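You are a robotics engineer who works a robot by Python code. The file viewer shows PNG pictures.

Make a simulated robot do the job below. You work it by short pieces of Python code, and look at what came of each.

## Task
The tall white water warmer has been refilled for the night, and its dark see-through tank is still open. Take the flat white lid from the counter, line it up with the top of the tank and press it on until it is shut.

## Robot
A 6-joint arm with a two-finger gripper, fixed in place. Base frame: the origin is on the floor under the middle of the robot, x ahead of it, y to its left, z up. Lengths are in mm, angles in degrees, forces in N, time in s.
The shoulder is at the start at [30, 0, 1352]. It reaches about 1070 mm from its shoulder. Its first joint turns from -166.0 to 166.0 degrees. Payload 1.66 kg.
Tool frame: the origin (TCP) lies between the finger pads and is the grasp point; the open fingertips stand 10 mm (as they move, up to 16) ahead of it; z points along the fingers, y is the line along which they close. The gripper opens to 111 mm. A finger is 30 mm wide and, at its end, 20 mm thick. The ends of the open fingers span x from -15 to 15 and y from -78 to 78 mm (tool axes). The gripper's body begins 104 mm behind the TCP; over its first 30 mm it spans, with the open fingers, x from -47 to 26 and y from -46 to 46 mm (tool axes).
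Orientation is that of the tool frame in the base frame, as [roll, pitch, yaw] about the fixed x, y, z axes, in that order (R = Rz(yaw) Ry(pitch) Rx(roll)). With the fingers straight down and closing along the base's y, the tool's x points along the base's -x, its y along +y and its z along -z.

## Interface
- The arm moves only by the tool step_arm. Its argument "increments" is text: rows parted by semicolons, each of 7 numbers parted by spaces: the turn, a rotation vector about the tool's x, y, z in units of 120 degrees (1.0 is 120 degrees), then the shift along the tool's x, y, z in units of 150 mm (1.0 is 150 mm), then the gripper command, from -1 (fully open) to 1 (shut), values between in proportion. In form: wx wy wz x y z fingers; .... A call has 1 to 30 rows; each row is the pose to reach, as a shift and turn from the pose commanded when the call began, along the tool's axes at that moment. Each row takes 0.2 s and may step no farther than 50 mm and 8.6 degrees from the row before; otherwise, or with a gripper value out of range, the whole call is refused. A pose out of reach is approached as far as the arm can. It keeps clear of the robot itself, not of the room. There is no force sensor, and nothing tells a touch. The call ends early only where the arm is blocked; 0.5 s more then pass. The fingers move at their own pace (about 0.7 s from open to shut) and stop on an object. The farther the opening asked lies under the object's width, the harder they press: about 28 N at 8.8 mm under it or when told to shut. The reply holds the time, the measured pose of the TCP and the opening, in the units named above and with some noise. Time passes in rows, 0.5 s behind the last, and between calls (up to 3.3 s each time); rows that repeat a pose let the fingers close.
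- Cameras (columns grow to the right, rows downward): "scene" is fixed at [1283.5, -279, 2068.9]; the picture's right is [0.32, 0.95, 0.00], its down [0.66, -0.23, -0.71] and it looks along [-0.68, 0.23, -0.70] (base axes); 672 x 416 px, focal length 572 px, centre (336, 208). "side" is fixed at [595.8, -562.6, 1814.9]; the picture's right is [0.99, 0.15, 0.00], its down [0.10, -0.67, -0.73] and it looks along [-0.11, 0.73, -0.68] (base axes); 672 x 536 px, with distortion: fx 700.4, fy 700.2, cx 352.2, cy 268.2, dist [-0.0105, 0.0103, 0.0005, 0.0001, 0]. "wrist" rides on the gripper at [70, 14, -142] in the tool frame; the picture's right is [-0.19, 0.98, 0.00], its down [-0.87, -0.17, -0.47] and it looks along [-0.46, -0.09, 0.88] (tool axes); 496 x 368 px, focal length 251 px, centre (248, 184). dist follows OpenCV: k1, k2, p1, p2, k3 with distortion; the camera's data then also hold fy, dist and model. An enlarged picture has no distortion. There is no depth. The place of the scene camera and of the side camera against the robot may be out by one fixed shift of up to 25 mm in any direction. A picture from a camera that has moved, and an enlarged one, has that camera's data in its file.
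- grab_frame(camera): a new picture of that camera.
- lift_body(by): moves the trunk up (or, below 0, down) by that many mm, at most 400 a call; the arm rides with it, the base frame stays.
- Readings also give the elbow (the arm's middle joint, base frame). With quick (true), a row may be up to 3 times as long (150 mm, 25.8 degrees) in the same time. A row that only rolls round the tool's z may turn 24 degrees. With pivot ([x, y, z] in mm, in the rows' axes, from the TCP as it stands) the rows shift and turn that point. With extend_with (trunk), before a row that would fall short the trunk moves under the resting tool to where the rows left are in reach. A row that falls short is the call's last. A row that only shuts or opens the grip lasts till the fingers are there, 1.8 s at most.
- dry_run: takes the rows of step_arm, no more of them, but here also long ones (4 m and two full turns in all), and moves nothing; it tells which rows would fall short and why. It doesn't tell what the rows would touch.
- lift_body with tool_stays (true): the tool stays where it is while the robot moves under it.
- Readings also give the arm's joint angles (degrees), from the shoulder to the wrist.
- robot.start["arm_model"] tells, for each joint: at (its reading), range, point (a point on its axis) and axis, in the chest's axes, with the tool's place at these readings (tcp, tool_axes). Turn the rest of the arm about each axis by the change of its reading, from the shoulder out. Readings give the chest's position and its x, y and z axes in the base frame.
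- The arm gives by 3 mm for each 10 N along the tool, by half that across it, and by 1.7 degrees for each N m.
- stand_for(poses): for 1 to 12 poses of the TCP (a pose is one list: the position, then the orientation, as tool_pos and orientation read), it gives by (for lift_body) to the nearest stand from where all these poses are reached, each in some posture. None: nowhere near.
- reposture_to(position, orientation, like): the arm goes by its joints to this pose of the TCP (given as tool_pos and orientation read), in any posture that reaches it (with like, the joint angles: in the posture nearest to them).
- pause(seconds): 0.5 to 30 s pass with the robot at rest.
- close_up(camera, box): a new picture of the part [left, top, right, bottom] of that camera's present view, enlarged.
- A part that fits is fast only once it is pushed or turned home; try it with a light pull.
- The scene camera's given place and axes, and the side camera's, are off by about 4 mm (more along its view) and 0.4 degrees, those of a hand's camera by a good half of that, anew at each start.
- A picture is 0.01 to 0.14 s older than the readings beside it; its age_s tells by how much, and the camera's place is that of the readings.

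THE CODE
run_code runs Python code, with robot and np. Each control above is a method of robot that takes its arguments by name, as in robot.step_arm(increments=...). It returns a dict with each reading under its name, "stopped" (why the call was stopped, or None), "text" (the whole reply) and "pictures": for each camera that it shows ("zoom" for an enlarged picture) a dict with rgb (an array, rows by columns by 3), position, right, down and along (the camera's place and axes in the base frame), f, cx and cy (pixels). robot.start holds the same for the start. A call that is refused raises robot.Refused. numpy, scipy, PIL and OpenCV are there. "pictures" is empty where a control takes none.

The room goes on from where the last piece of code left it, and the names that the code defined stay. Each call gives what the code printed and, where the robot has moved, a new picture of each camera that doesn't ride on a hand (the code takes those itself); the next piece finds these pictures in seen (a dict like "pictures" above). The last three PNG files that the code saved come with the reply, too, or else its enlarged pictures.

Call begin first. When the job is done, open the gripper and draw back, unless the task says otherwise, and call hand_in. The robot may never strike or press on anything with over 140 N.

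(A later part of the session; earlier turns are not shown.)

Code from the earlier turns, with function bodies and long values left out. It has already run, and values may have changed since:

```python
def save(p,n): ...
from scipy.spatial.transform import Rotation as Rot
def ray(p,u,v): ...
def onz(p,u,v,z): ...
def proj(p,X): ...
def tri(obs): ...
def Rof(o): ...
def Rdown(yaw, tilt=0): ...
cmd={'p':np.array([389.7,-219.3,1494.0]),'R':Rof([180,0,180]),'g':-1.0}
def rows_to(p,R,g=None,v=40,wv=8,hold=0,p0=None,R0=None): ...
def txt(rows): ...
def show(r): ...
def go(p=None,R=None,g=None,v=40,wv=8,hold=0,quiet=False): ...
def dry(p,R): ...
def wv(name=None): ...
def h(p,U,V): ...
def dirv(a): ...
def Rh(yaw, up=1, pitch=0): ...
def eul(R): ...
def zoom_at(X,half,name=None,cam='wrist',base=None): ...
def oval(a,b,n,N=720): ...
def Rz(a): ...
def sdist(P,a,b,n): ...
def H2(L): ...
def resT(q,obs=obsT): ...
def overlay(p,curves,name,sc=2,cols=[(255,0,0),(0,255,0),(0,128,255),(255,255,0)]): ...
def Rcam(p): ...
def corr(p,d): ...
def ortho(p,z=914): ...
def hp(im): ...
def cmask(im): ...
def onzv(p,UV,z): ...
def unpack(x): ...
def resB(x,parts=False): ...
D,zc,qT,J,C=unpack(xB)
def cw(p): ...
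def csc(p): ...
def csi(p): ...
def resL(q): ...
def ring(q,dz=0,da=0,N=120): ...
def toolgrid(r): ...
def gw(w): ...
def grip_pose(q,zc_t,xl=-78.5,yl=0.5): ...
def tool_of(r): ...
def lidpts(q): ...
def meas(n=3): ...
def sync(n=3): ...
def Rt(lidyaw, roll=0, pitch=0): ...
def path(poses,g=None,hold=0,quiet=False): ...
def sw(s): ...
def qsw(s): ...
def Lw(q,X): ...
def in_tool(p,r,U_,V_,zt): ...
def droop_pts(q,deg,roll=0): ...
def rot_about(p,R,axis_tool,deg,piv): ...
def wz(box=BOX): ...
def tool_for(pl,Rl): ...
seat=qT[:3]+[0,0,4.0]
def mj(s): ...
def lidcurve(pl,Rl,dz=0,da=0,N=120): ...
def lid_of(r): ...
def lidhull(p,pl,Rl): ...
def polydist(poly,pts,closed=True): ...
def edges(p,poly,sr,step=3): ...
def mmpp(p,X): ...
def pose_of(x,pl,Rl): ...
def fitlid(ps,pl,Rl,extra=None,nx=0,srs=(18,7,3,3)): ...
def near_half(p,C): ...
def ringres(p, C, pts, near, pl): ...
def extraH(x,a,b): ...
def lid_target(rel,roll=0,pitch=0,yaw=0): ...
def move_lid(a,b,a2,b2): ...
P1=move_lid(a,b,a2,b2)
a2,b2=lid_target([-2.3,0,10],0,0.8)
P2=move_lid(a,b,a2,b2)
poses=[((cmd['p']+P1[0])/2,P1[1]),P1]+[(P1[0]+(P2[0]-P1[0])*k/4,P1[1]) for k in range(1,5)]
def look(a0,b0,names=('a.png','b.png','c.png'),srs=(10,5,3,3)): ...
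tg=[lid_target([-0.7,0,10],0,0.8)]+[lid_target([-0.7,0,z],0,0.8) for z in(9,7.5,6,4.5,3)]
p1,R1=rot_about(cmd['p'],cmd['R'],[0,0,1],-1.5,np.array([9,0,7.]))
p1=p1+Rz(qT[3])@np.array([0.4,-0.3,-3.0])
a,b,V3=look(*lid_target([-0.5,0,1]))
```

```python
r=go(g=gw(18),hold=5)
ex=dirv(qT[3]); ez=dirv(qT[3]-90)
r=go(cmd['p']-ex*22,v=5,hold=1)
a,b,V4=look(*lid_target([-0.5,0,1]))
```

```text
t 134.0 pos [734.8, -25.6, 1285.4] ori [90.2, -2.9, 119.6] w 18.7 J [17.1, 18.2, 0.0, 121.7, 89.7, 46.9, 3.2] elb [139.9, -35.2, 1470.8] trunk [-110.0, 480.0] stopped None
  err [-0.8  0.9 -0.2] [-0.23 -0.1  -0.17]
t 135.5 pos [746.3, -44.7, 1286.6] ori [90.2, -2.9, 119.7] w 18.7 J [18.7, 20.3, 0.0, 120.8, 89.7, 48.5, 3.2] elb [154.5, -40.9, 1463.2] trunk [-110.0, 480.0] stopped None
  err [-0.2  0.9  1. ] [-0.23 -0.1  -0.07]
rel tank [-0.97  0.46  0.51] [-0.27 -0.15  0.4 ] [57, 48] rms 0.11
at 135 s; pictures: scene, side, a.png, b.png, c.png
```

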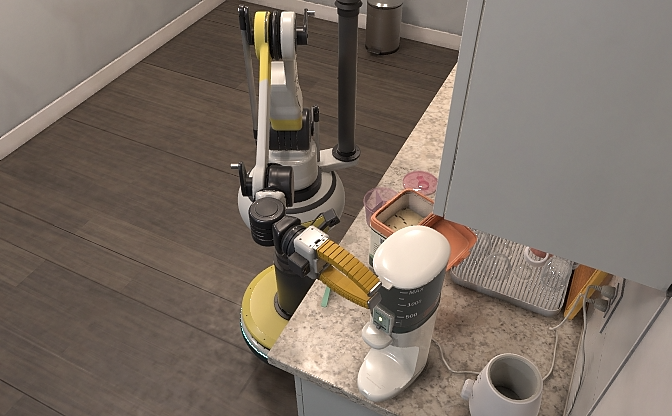

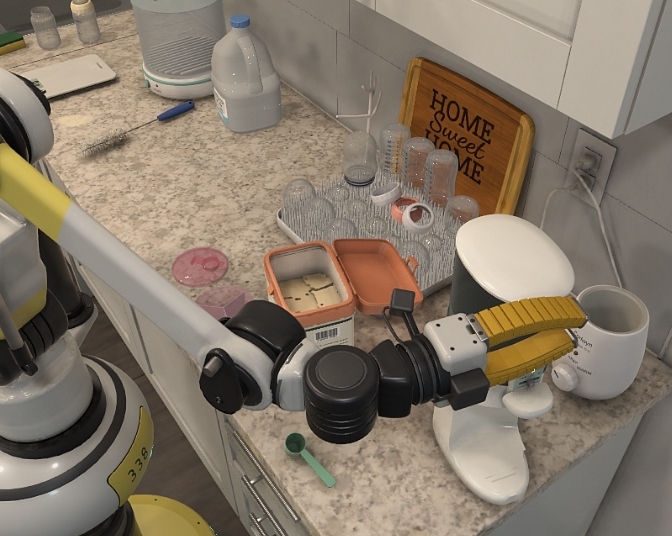

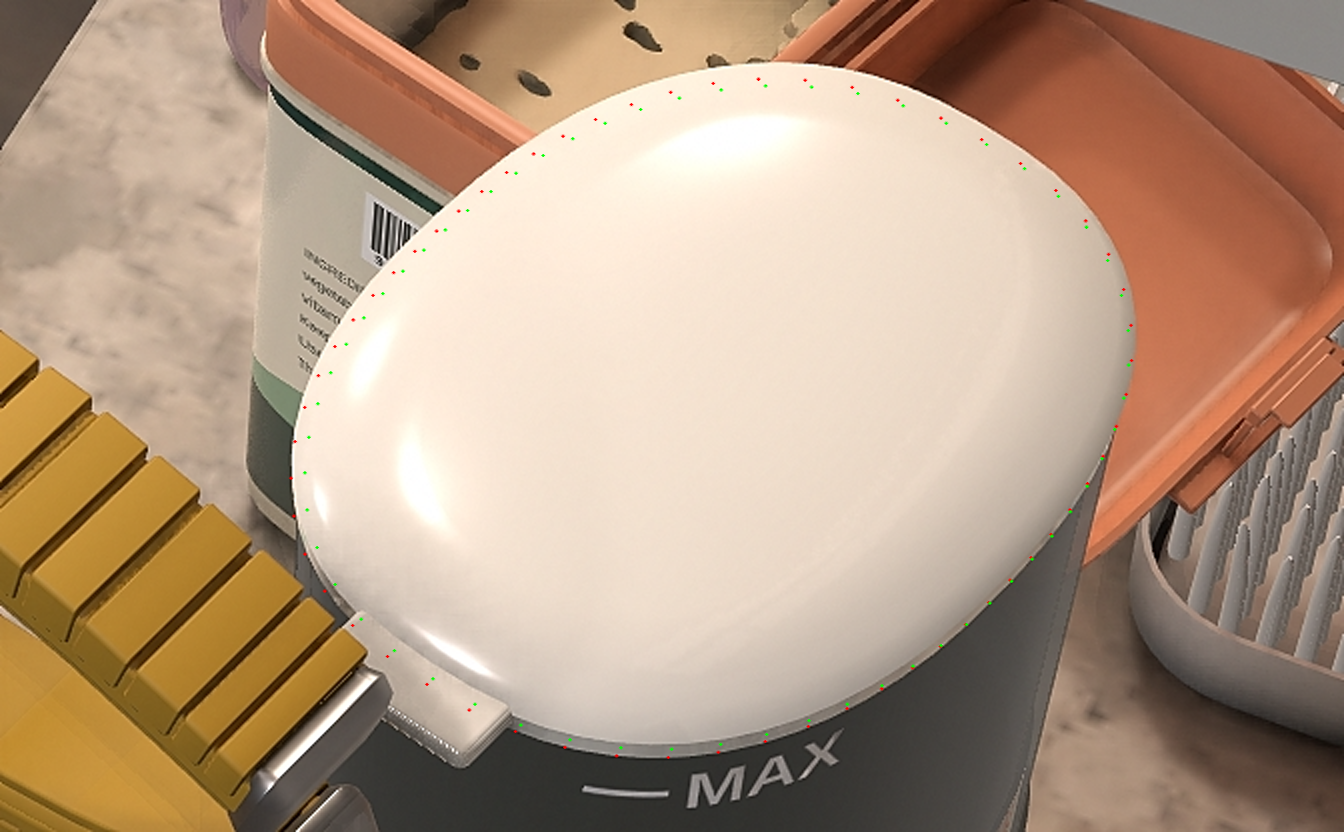

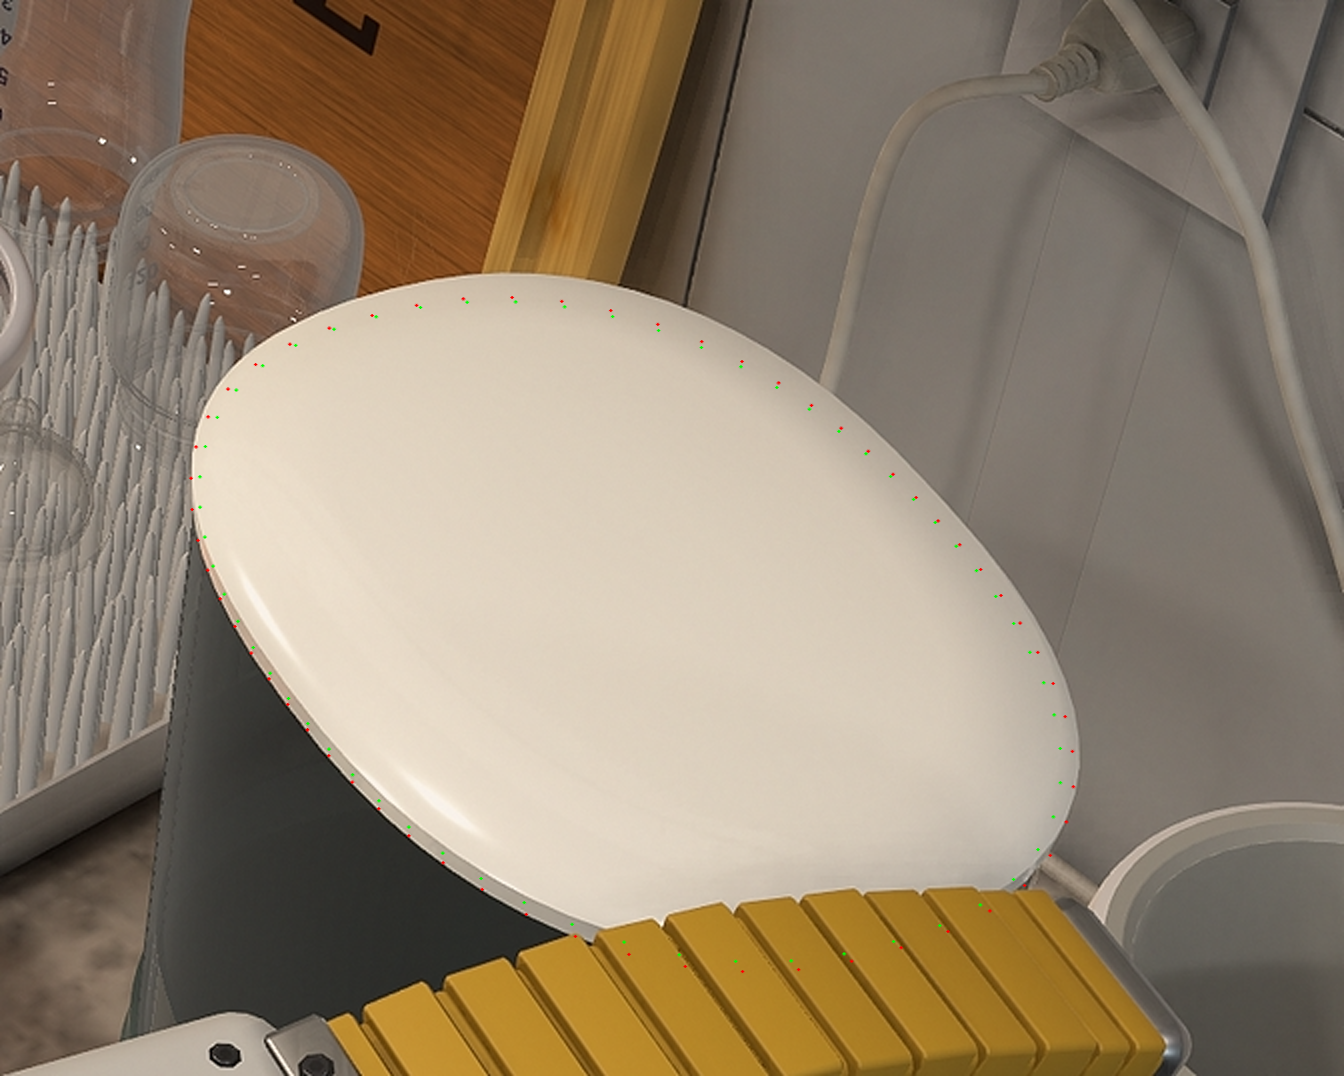

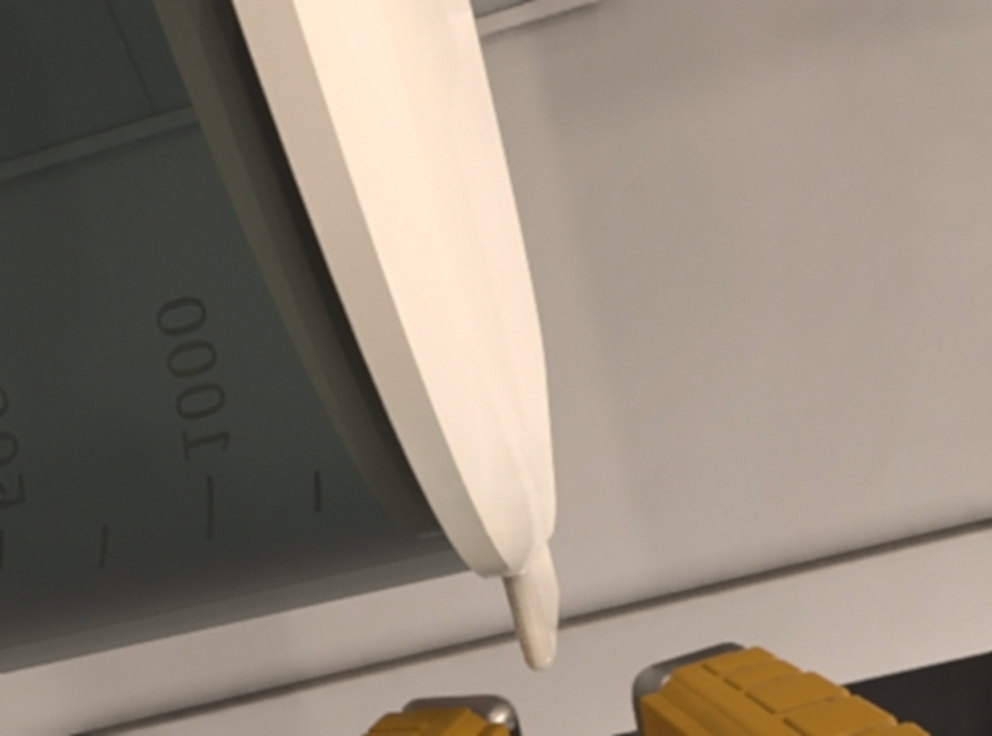

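```python
Rv2=Rh(qT[3]-90,1)
r=go(cmd['p']-ez*50,Rv2,v=15)
pV=cmd['p']+[0,0,-19]+ex*5
r=go(pV,Rv2,v=8,hold=2)
wS=wv('a.png'); wS1=zoom_at(seat+Rz(qT[3])@np.array([-76,10,-4]),42,'b.png',base=wS); wS2=zoom_at(seat+Rz(qT[3])@np.array([-20,58,-4]),42,'c.png',base=wS)
```

```text
t 136.7 pos [702.7, -69.0, 1285.2] ori [90.1, 0.0, 119.7] w 18.7 J [23.0, 16.1, 0.0, 122.8, 90.0, 52.5, -0.1] elb [124.2, -38.5, 1472.5] trunk [-110.0, 480.0] stopped None
  err [-0.3  1.3 -0.4] [-0.05  0.09  0.11]
t 137.7 pos [699.5, -65.6, 1266.7] ori [90.0, -0.1, 119.7] w 18.7 J [22.7, 17.2, 0.0, 126.1, 90.1, 52.2, -0.1] elb [132.1, -43.7, 1472.3] trunk [-110.0, 480.0] stopped None
  err [-1.   0.4  0.1] [0.09 0.05 0.11]
at 138 s; pictures: scene, side, a.png, b.png, c.png
```

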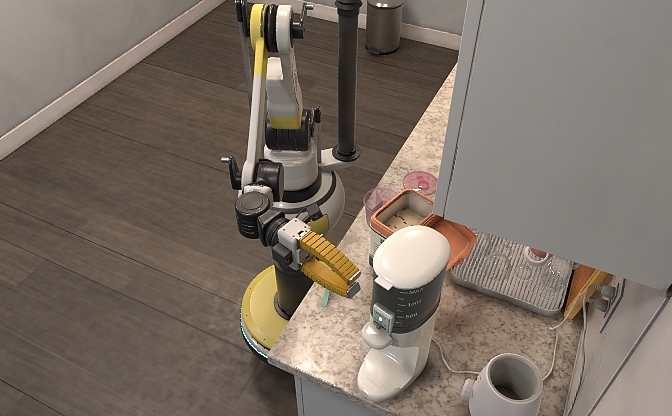

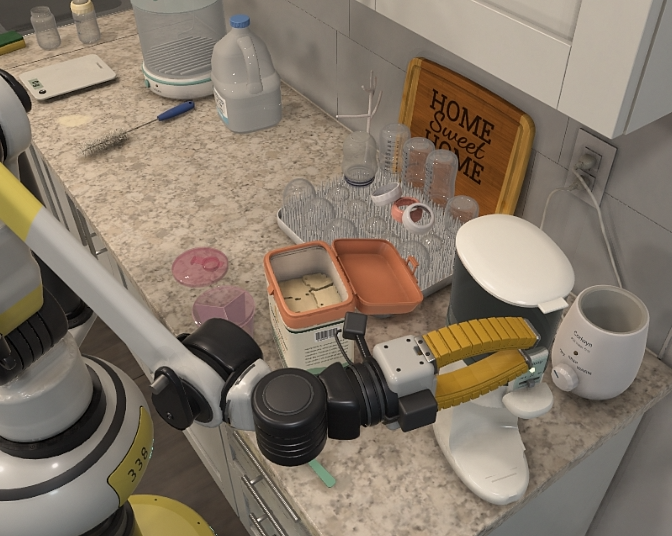

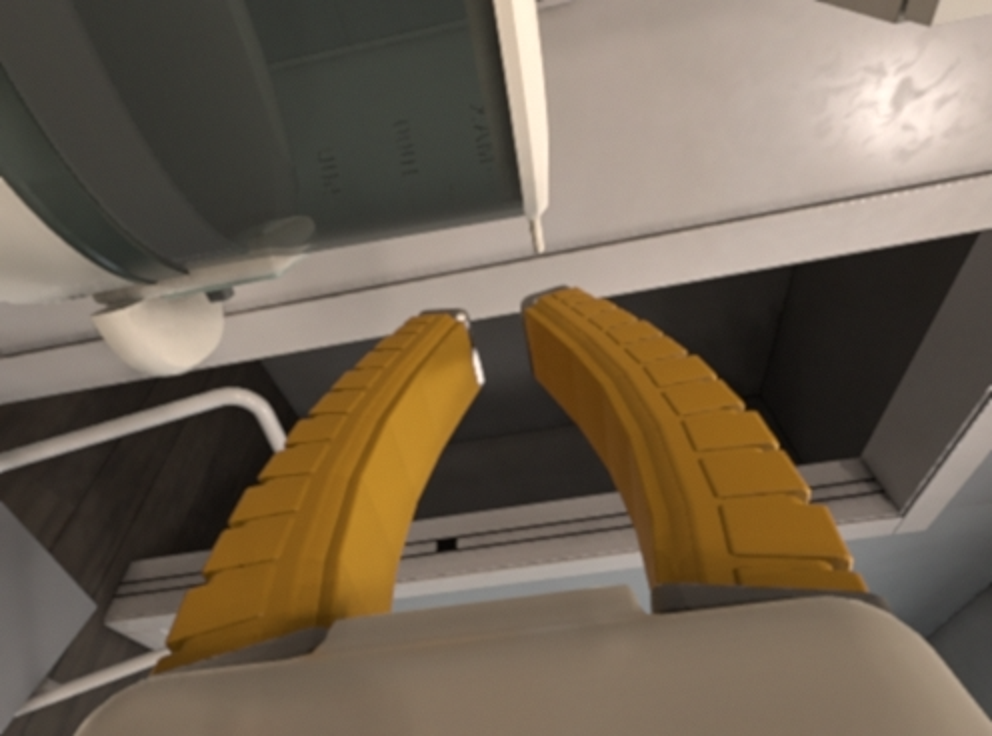

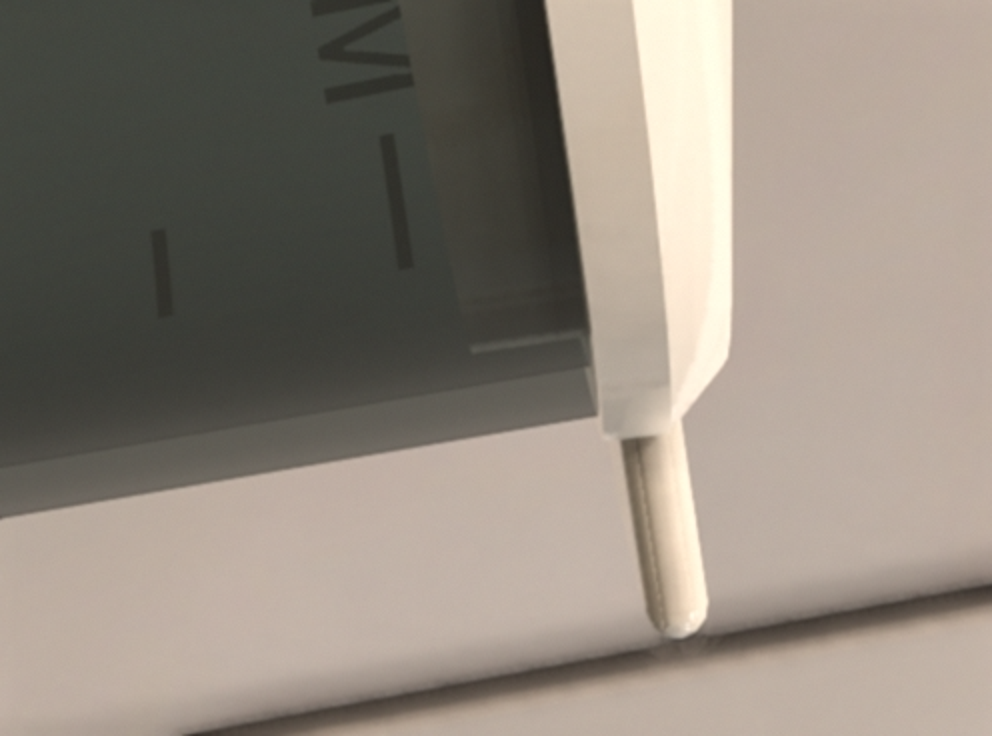

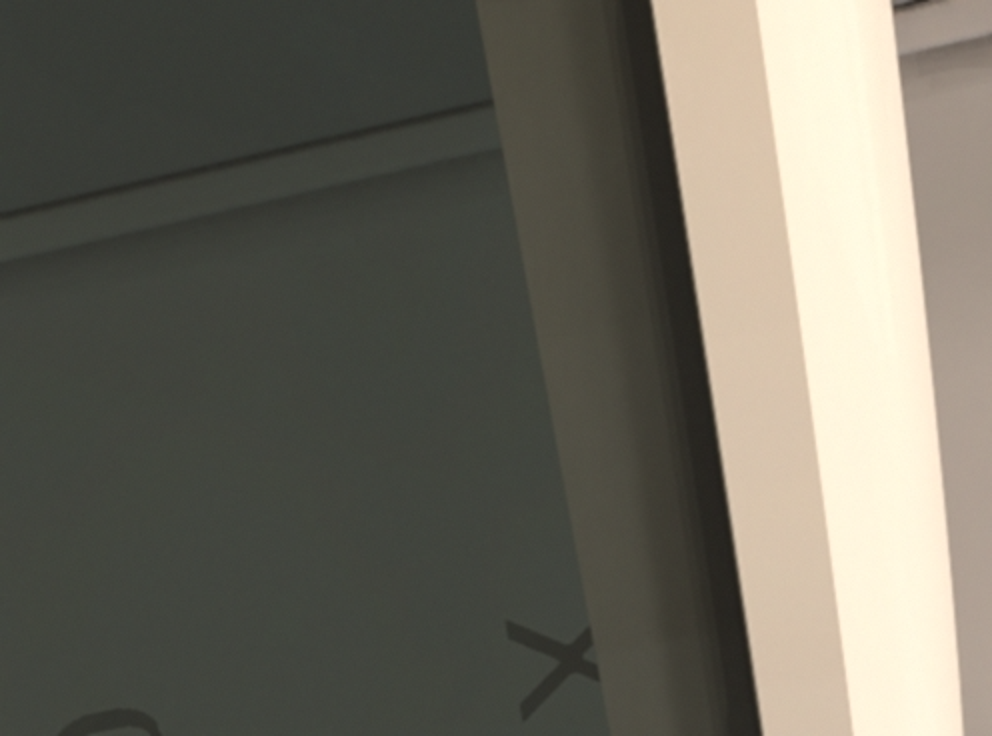

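```python
r=go(cmd['p']-ez*60+[0,0,20],v=20)
r=robot.lift_body(by=120); show(r); cmd['p'][2]+=120
Rpz=Rdown(224,-22)
top=seat+Rz(qT[3])@np.array([-0.5,0.3,8.5])
ctool=np.array([14,0,14.])
pC=top-Rpz@ctool; print(pC)
dry([630,-20,1380],Rpz); dry(pC+[0,0,20],Rpz); dry(pC-[0,0,15],Rpz)
r=go([620,-40,1380],Rpz,g=1,wv=7)
```

```text
t 139.0 pos [647.9, -95.4, 1286.9] ori [90.1, -0.1, 119.7] w 18.7 J [28.6, 10.7, 0.0, 123.9, 90.0, 58.1, 0.0] elb [91.4, -33.3, 1479.8] trunk [-110.0, 480.0] stopped None
  err [-0.4  0.2  0.3] [0.04 0.14 0.11]
t 141.0 pos [648.3, -95.0, 1408.5] ori [90.1, -0.1, 119.7] w 18.7 J [28.5, 10.8, 0.0, 124.0, 90.0, 58.1, 0.0] elb [91.7, -32.6, 1599.7] trunk [-230.0, 360.0] stopped None
[ 699.36058994   64.41142324 1309.30635861]
every row is in reach
every row is in reach
every row is in reach
t 144.9 pos [620.3, -39.3, 1381.3] ori [-180.0, 21.9, -135.9] w 0.2 J [11.1, 13.5, 0.0, 87.3, 18.2, 77.6, -57.1] elb [113.6, -17.7, 1597.6] trunk [-230.0, 360.0] stopped None
  err [0.3 0.7 1.3] [-0.07  0.07  0.1 ]
at 145 s; pictures: scene, side
```

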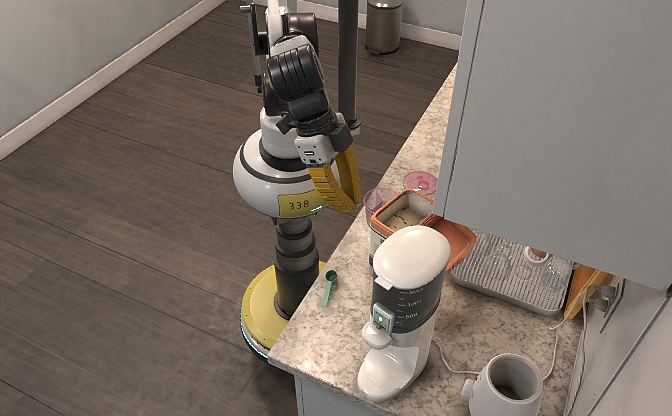

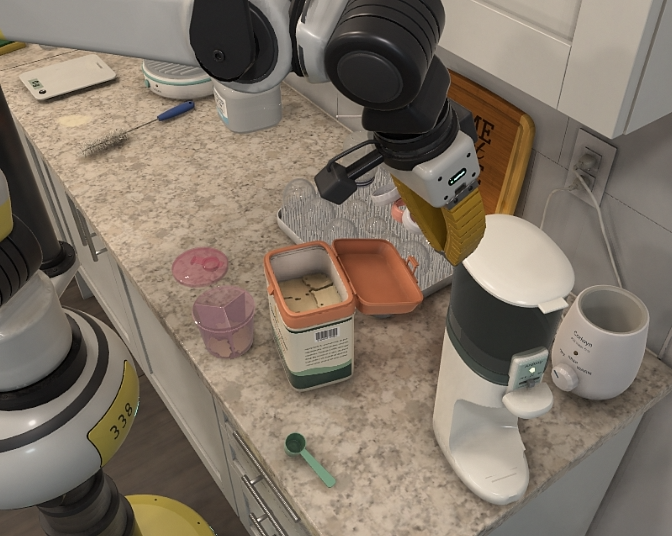

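```python
r=go(pC+[0,0,16]-dirv(44)*40,Rpz,v=25)
r=go(pC+[0,0,12],Rpz,v=10,hold=2)
s_=zoom_at(seat+[0,0,90],130,None,'scene'); d_=zoom_at(seat+[0,0,90],200,None,'side')
overlay(csc(s_),[[top]],'a.png'); overlay(csi(d_),[[top]],'b.png')
```

```text
t 146.4 pos [670.5, 38.0, 1326.0] ori [-179.9, 21.8, -136.2] w 0.2 J [2.6, 20.3, 0.0, 94.2, 16.1, 75.1, -48.6] elb [160.9, -7.5, 1584.5] trunk [-230.0, 360.0] stopped None
  err [-0.1  1.4  0.7] [-0.21  0.08 -0.24]
t 147.9 pos [698.7, 65.9, 1322.1] ori [-179.9, 21.9, -136.2] w 0.2 J [-0.1, 24.9, 0.0, 93.2, 15.5, 74.4, -46.0] elb [184.5, 0.8, 1573.9] trunk [-230.0, 360.0] stopped None
  err [-0.7  1.5  0.8] [-0.14  0.01 -0.24]
at 148 s; pictures: scene, side, a.png, b.png
```

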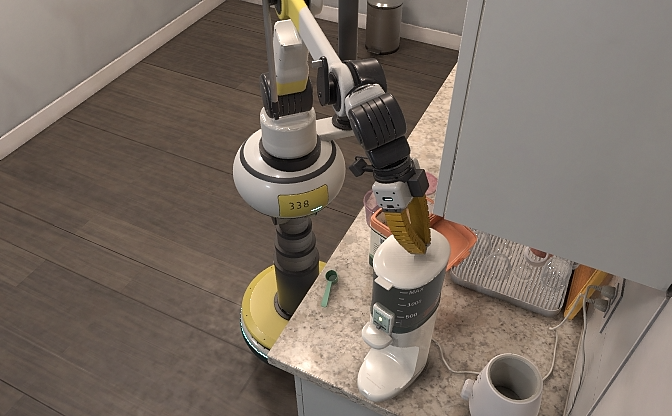

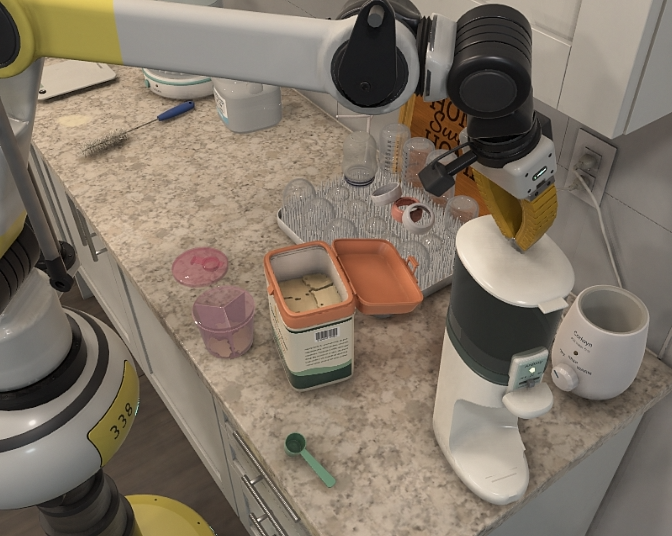

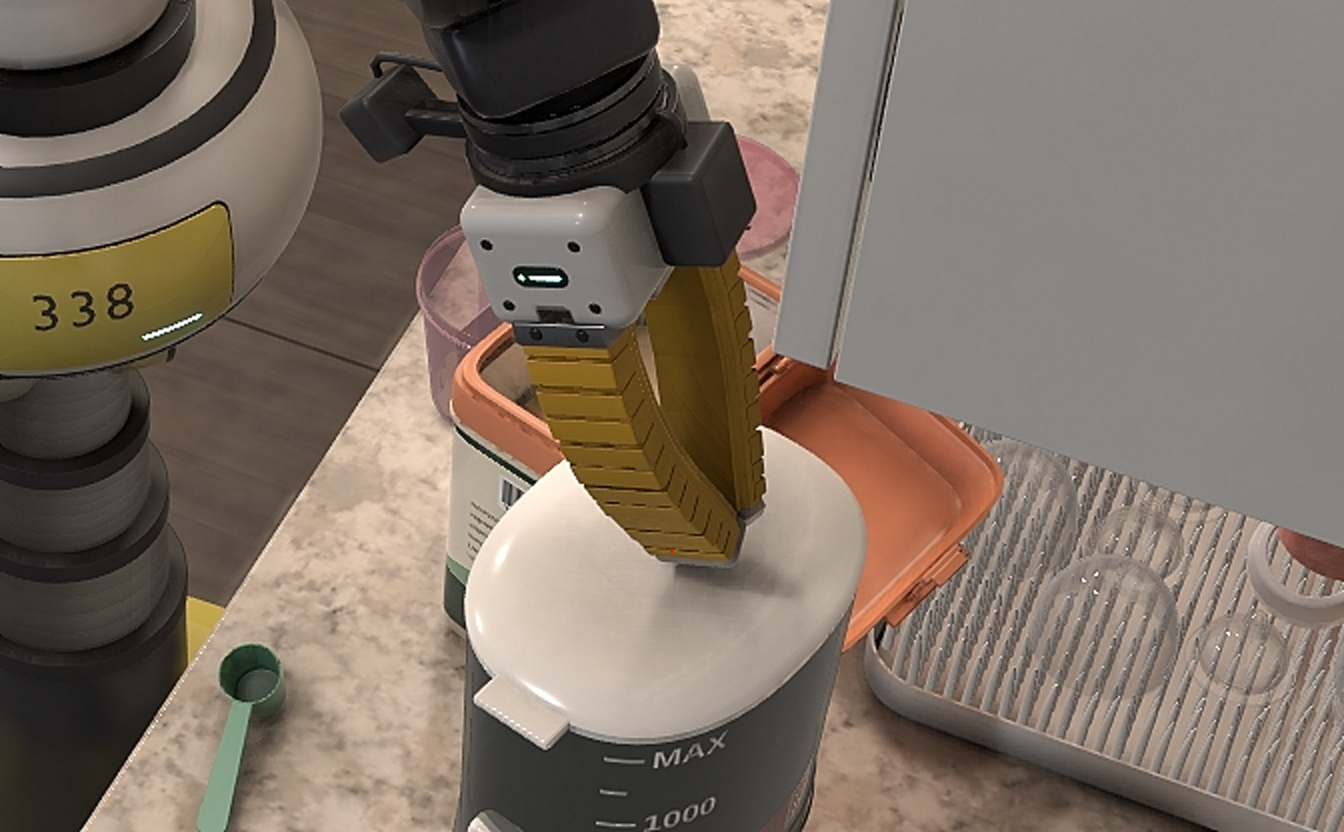

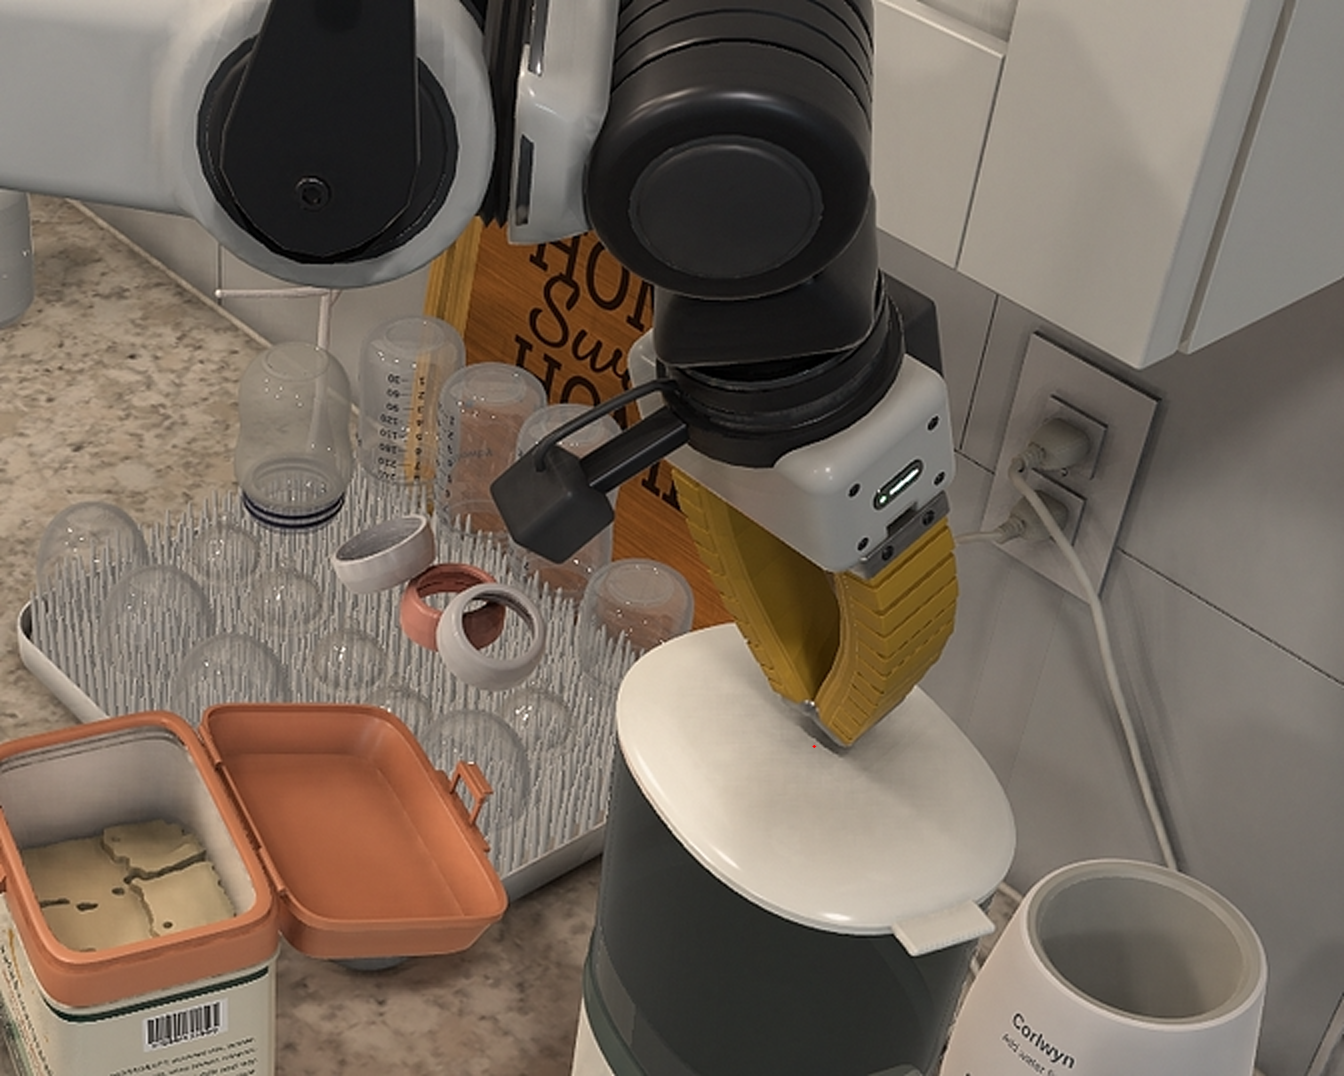

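```python
def lidnow():
    s_=zoom_at(seat+[0,0,5],62,None,'scene'); d_=zoom_at(seat+[0,0,5],90,None,'side')
    a0,b0=lid_target([-0.5,0.3,0.3]); x,E,s=fitlid([csc(s_),csi(d_)],a0,b0,srs=(5,3,3)); a,b=pose_of(x,a0,b0)
    print('   lid',np.round((a-seat)@Rz(qT[3]),2),np.round(Rot.from_matrix(Rz(qT[3]).T@b).as_rotvec(degrees=True),2))
    return s_,d_
lidnow()
for dz in (5,1,-2,-5,-8):
    lat=max(0,2-dz)*0.17
    r=go(pC+[0,0,dz]+dirv(44)*lat,Rpz,v=1.5,hold=1,quiet=True)
    print(dz,r['tool_pos'],r['orientation'],r['width'],np.round(np.array(r['tool_pos'])-cmd['p'],1),r['stopped'])
    s_,d_=lidnow()
    if r['stopped']: break
overlay(s_,[],'a.png'); overlay(d_,[],'b.png')
```

```text
lid [-0.94  0.48  0.46] [-0.25 -0.1   0.4 ]
5 [699.9, 65.6, 1315.7] [-179.9, 21.9, -136.2] 0.2 [0.5 1.2 1.4] None
   lid [-0.94  0.47  0.44] [-0.25 -0.09  0.42]
1 [699.3, 65.1, 1310.3] [-179.9, 21.9, -136.2] 0.2 [-0.2  0.6 -0. ] None
   lid [-0.91  0.46  0.42] [-0.26 -0.09  0.41]
-2 [700.1, 66.6, 1307.9] [-179.9, 21.9, -136.2] 0.2 [0.3 1.7 0.6] None
   lid [-0.91  0.45  0.42] [-0.28 -0.09  0.42]
-5 [700.1, 66.7, 1307.6] [-179.9, 21.9, -136.2] 0.2 [-0.1  1.5  3.3] None
   lid [-0.89  0.52  0.4 ] [-0.26 -0.08  0.36]
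-8 [700.2, 66.7, 1307.3] [-179.9, 21.9, -136.2] 0.2 [-0.4  1.1  6. ] None
   lid [-0.87  0.57  0.41] [-0.26 -0.08  0.37]
at 153 s; pictures: scene, side, a.png, b.png
```

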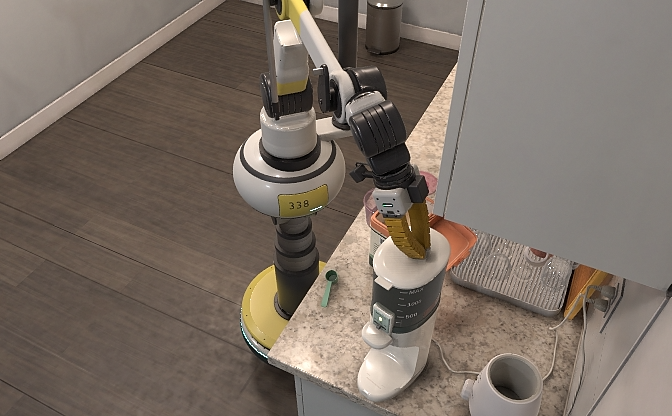

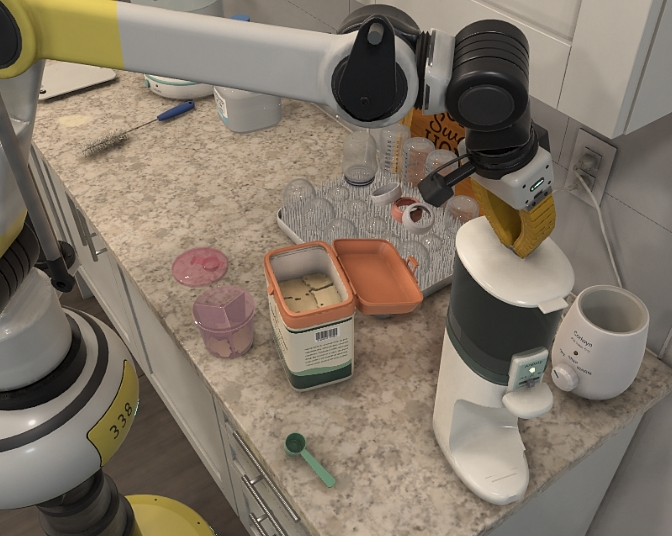

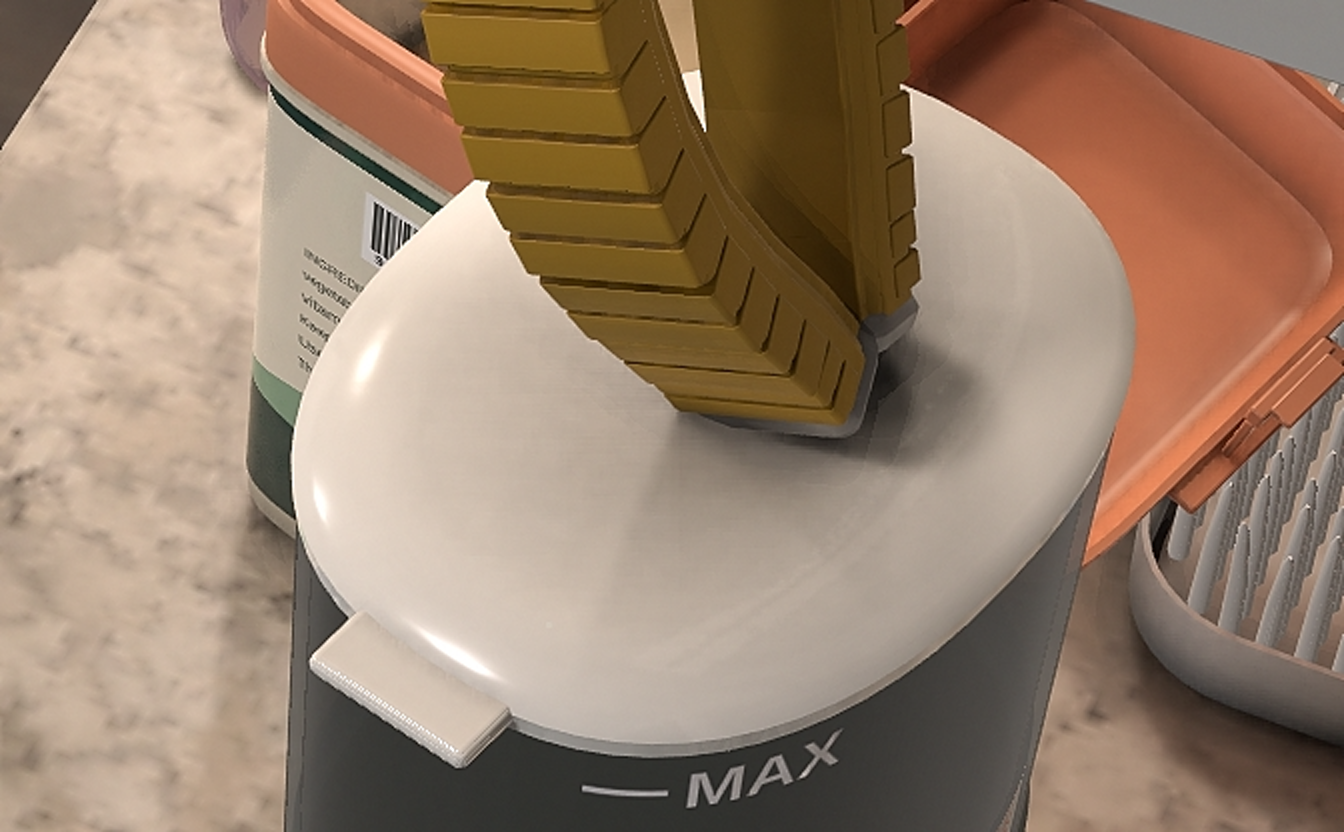

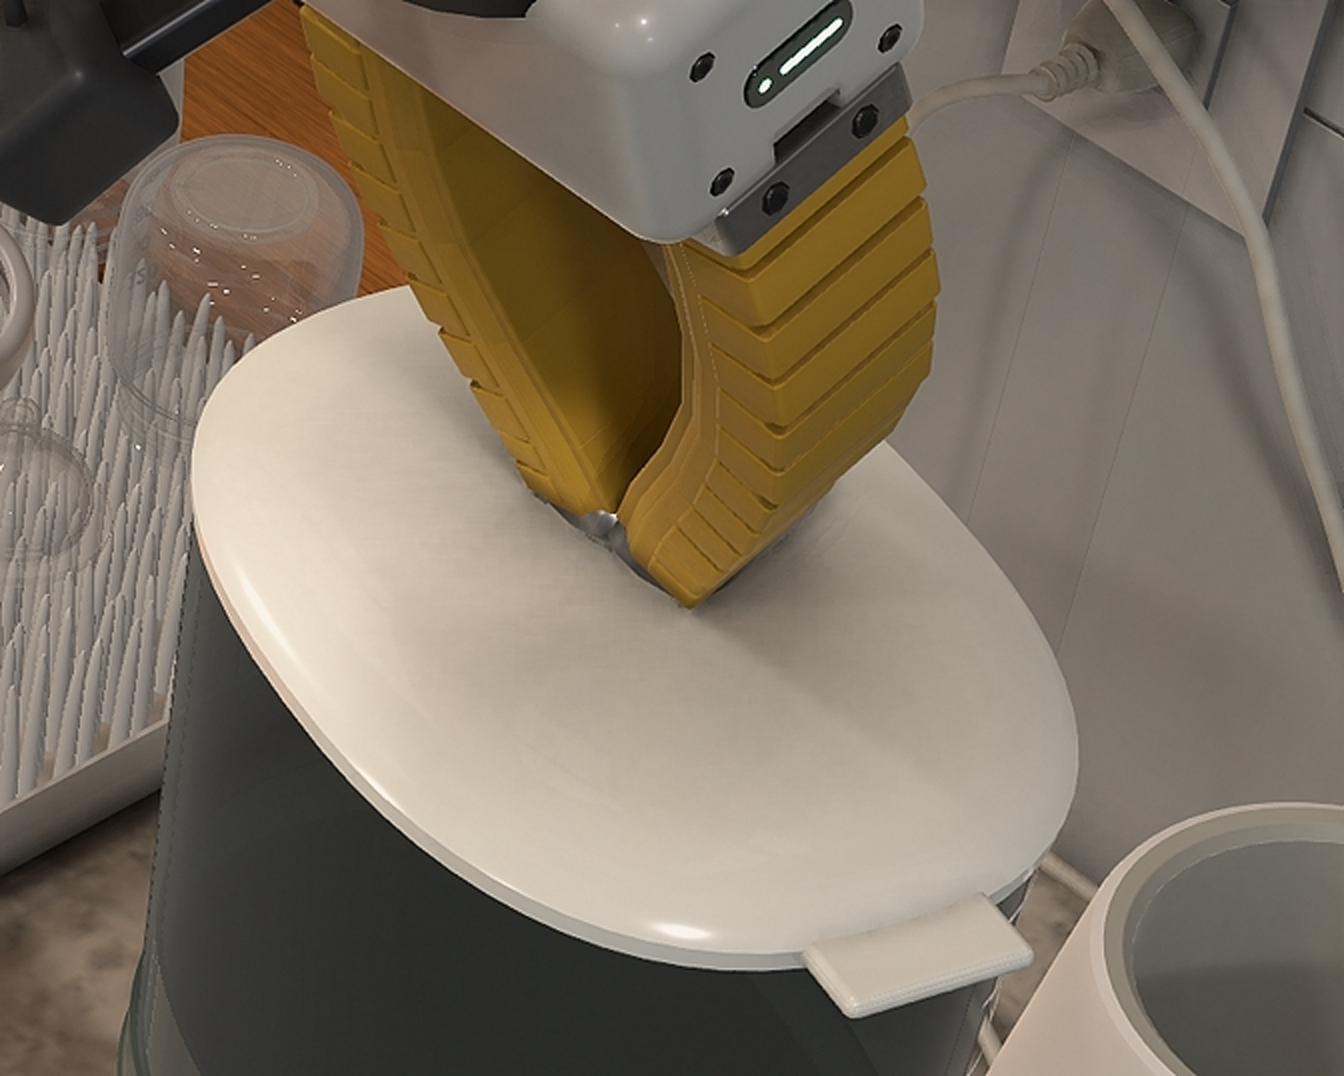

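```python
for dz in (-11,-14,-17):
    lat=max(0,2-dz)*0.17
    r=go(pC+[0,0,dz]+dirv(44)*lat,Rpz,v=1.5,hold=2,quiet=True)
    print(dz,r['tool_pos'],r['orientation'],r['width'],np.round(np.array(r['tool_pos'])-cmd['p'],1),r['stopped'])
    s_,d_=lidnow()
    if r['stopped']: break
overlay(s_,[],'a.png'); overlay(d_,[],'b.png')
```

```text
-11 [700.3, 66.9, 1306.8] [-179.9, 21.8, -136.2] 0.2 [-0.7  1.   8.5] None
   lid [-0.85  0.57  0.38] [-0.24 -0.05  0.38]
-14 [699.5, 67.2, 1305.6] [-179.8, 21.7, -136.1] 0.2 [-1.8  0.9 10.3] None
   lid [-0.82  0.68  0.4 ] [-0.28 -0.07  0.4 ]
-17 [701.0, 66.3, 1306.3] [-179.8, 21.7, -136.1] 0.2 [-0.7 -0.4 14. ] None
   lid [-0.82  0.65  0.39] [-0.26 -0.06  0.43]
at 156 s; pictures: scene, side, a.png, b.png
```

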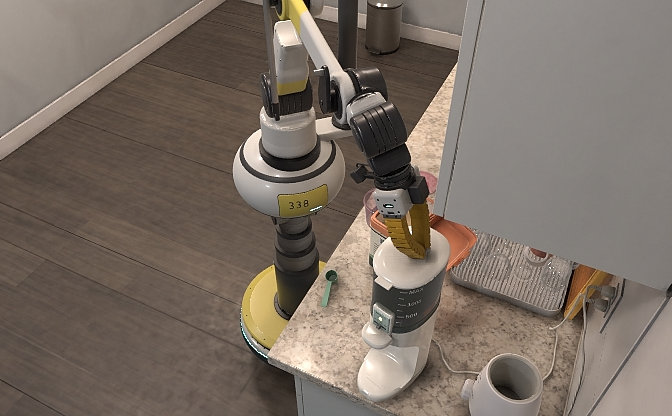

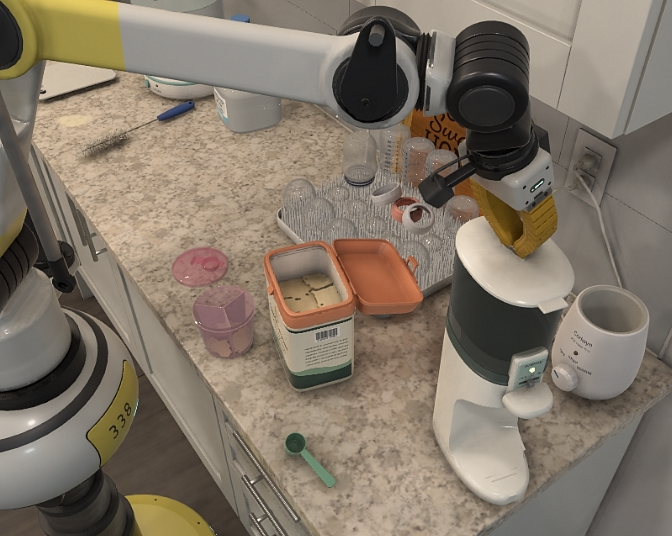

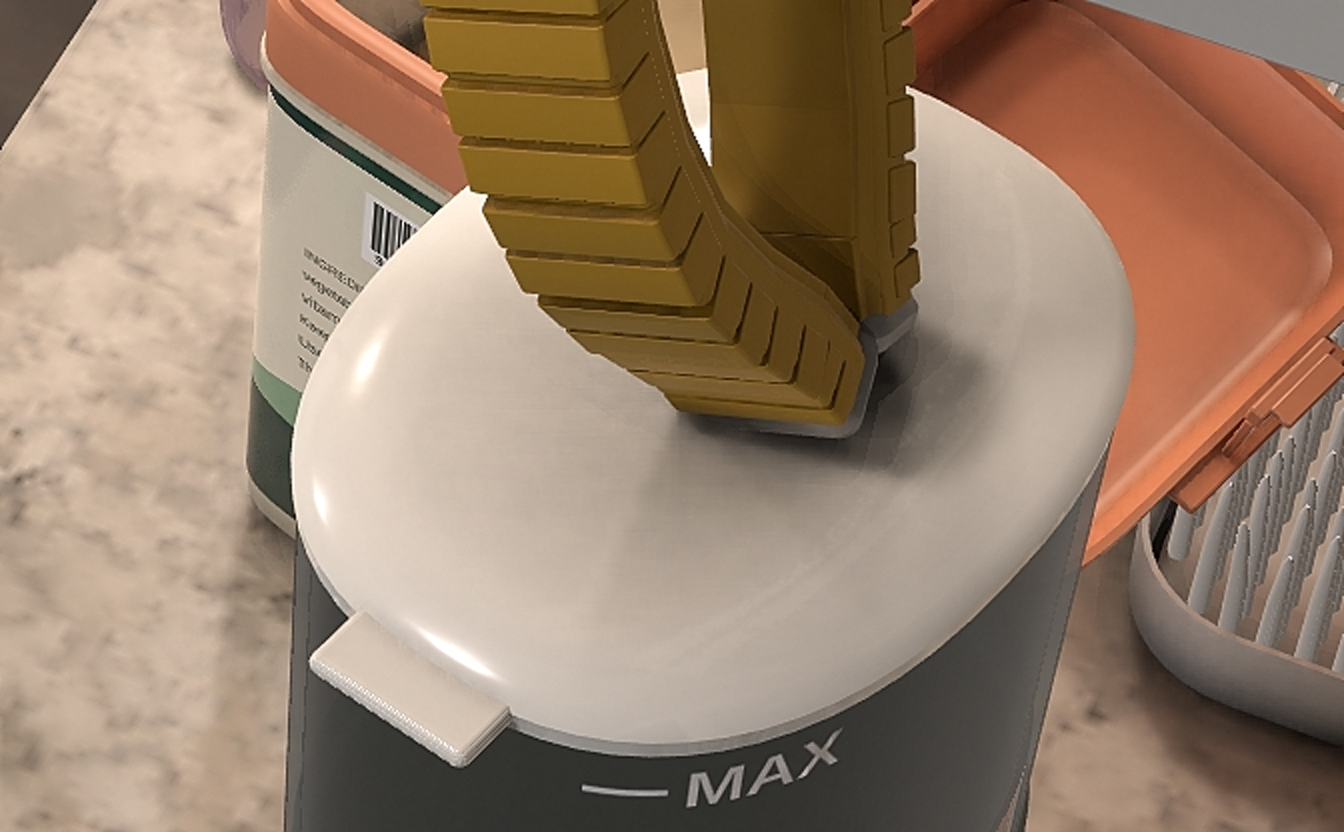

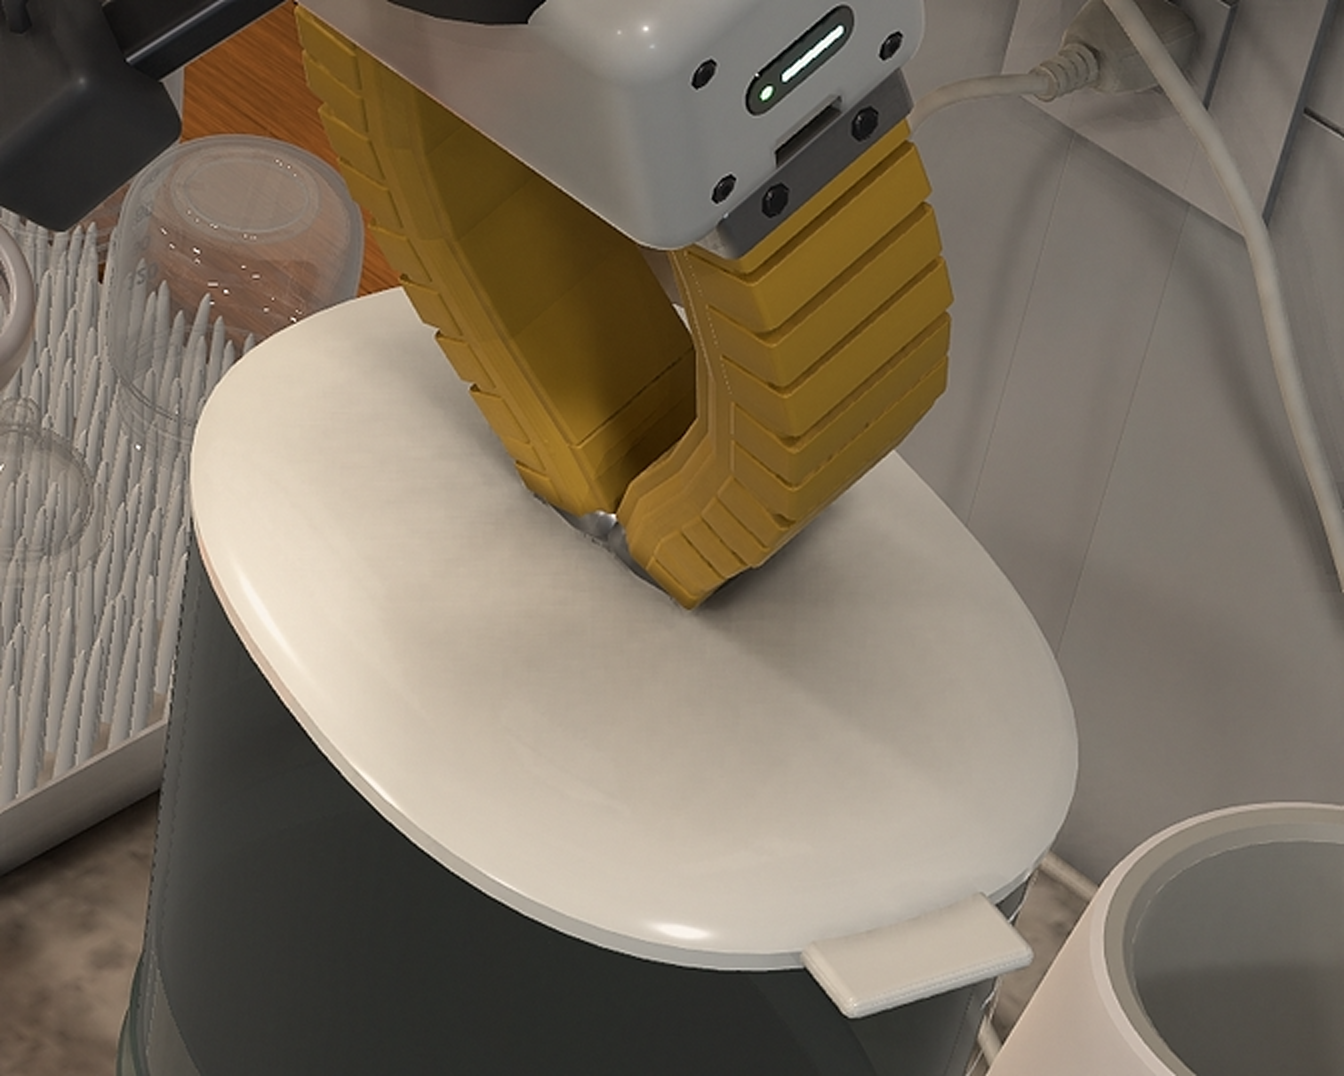

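```python
r=go(pC+[0,0,12],Rpz,v=3,hold=1)
s_,d_=lidnow()
r=go(pC+[0,0,16]-dirv(44)*40,Rpz,v=15,quiet=True)
r=go([620,-40,1380],Rpz,v=25,quiet=True)
pB=pV-ez*60+[0,0,140]
r=go(pB,Rv2,g=gw(24),wv=7,quiet=True)
r=robot.lift_body(by=-120); cmd['p'][2]-=120
r=go(pV,Rv2,v=20,hold=2)
wS_b=wv(); wS1b=zoom_at(seat+Rz(qT[3])@np.array([-76,10,-4]),42,'a.png',base=wS_b)
```

```text
t 158.6 pos [700.1, 64.6, 1321.0] ori [-179.8, 21.9, -136.1] w 0.2 J [0.0, 24.8, 0.0, 93.2, 15.5, 74.4, -46.0] elb [188.1, -1.8, 1572.0] trunk [-230.0, 360.0] stopped None
  err [ 0.7  0.2 -0.3] [-0.2  -0.06 -0.17]
   lid [-0.87  0.55  0.45] [-0.27 -0.08  0.38]
t 168.1 pos [699.2, -64.5, 1266.8] ori [89.9, 0.0, 119.4] w 24.7 J [22.5, 17.4, 0.0, 126.4, 90.1, 51.9, 0.0] elb [135.8, -43.4, 1472.1] trunk [-110.0, 480.0] stopped None
  err [-1.3  1.5  0.2] [ 0.05 -0.09 -0.19]
at 168 s; pictures: scene, side, a.png
```

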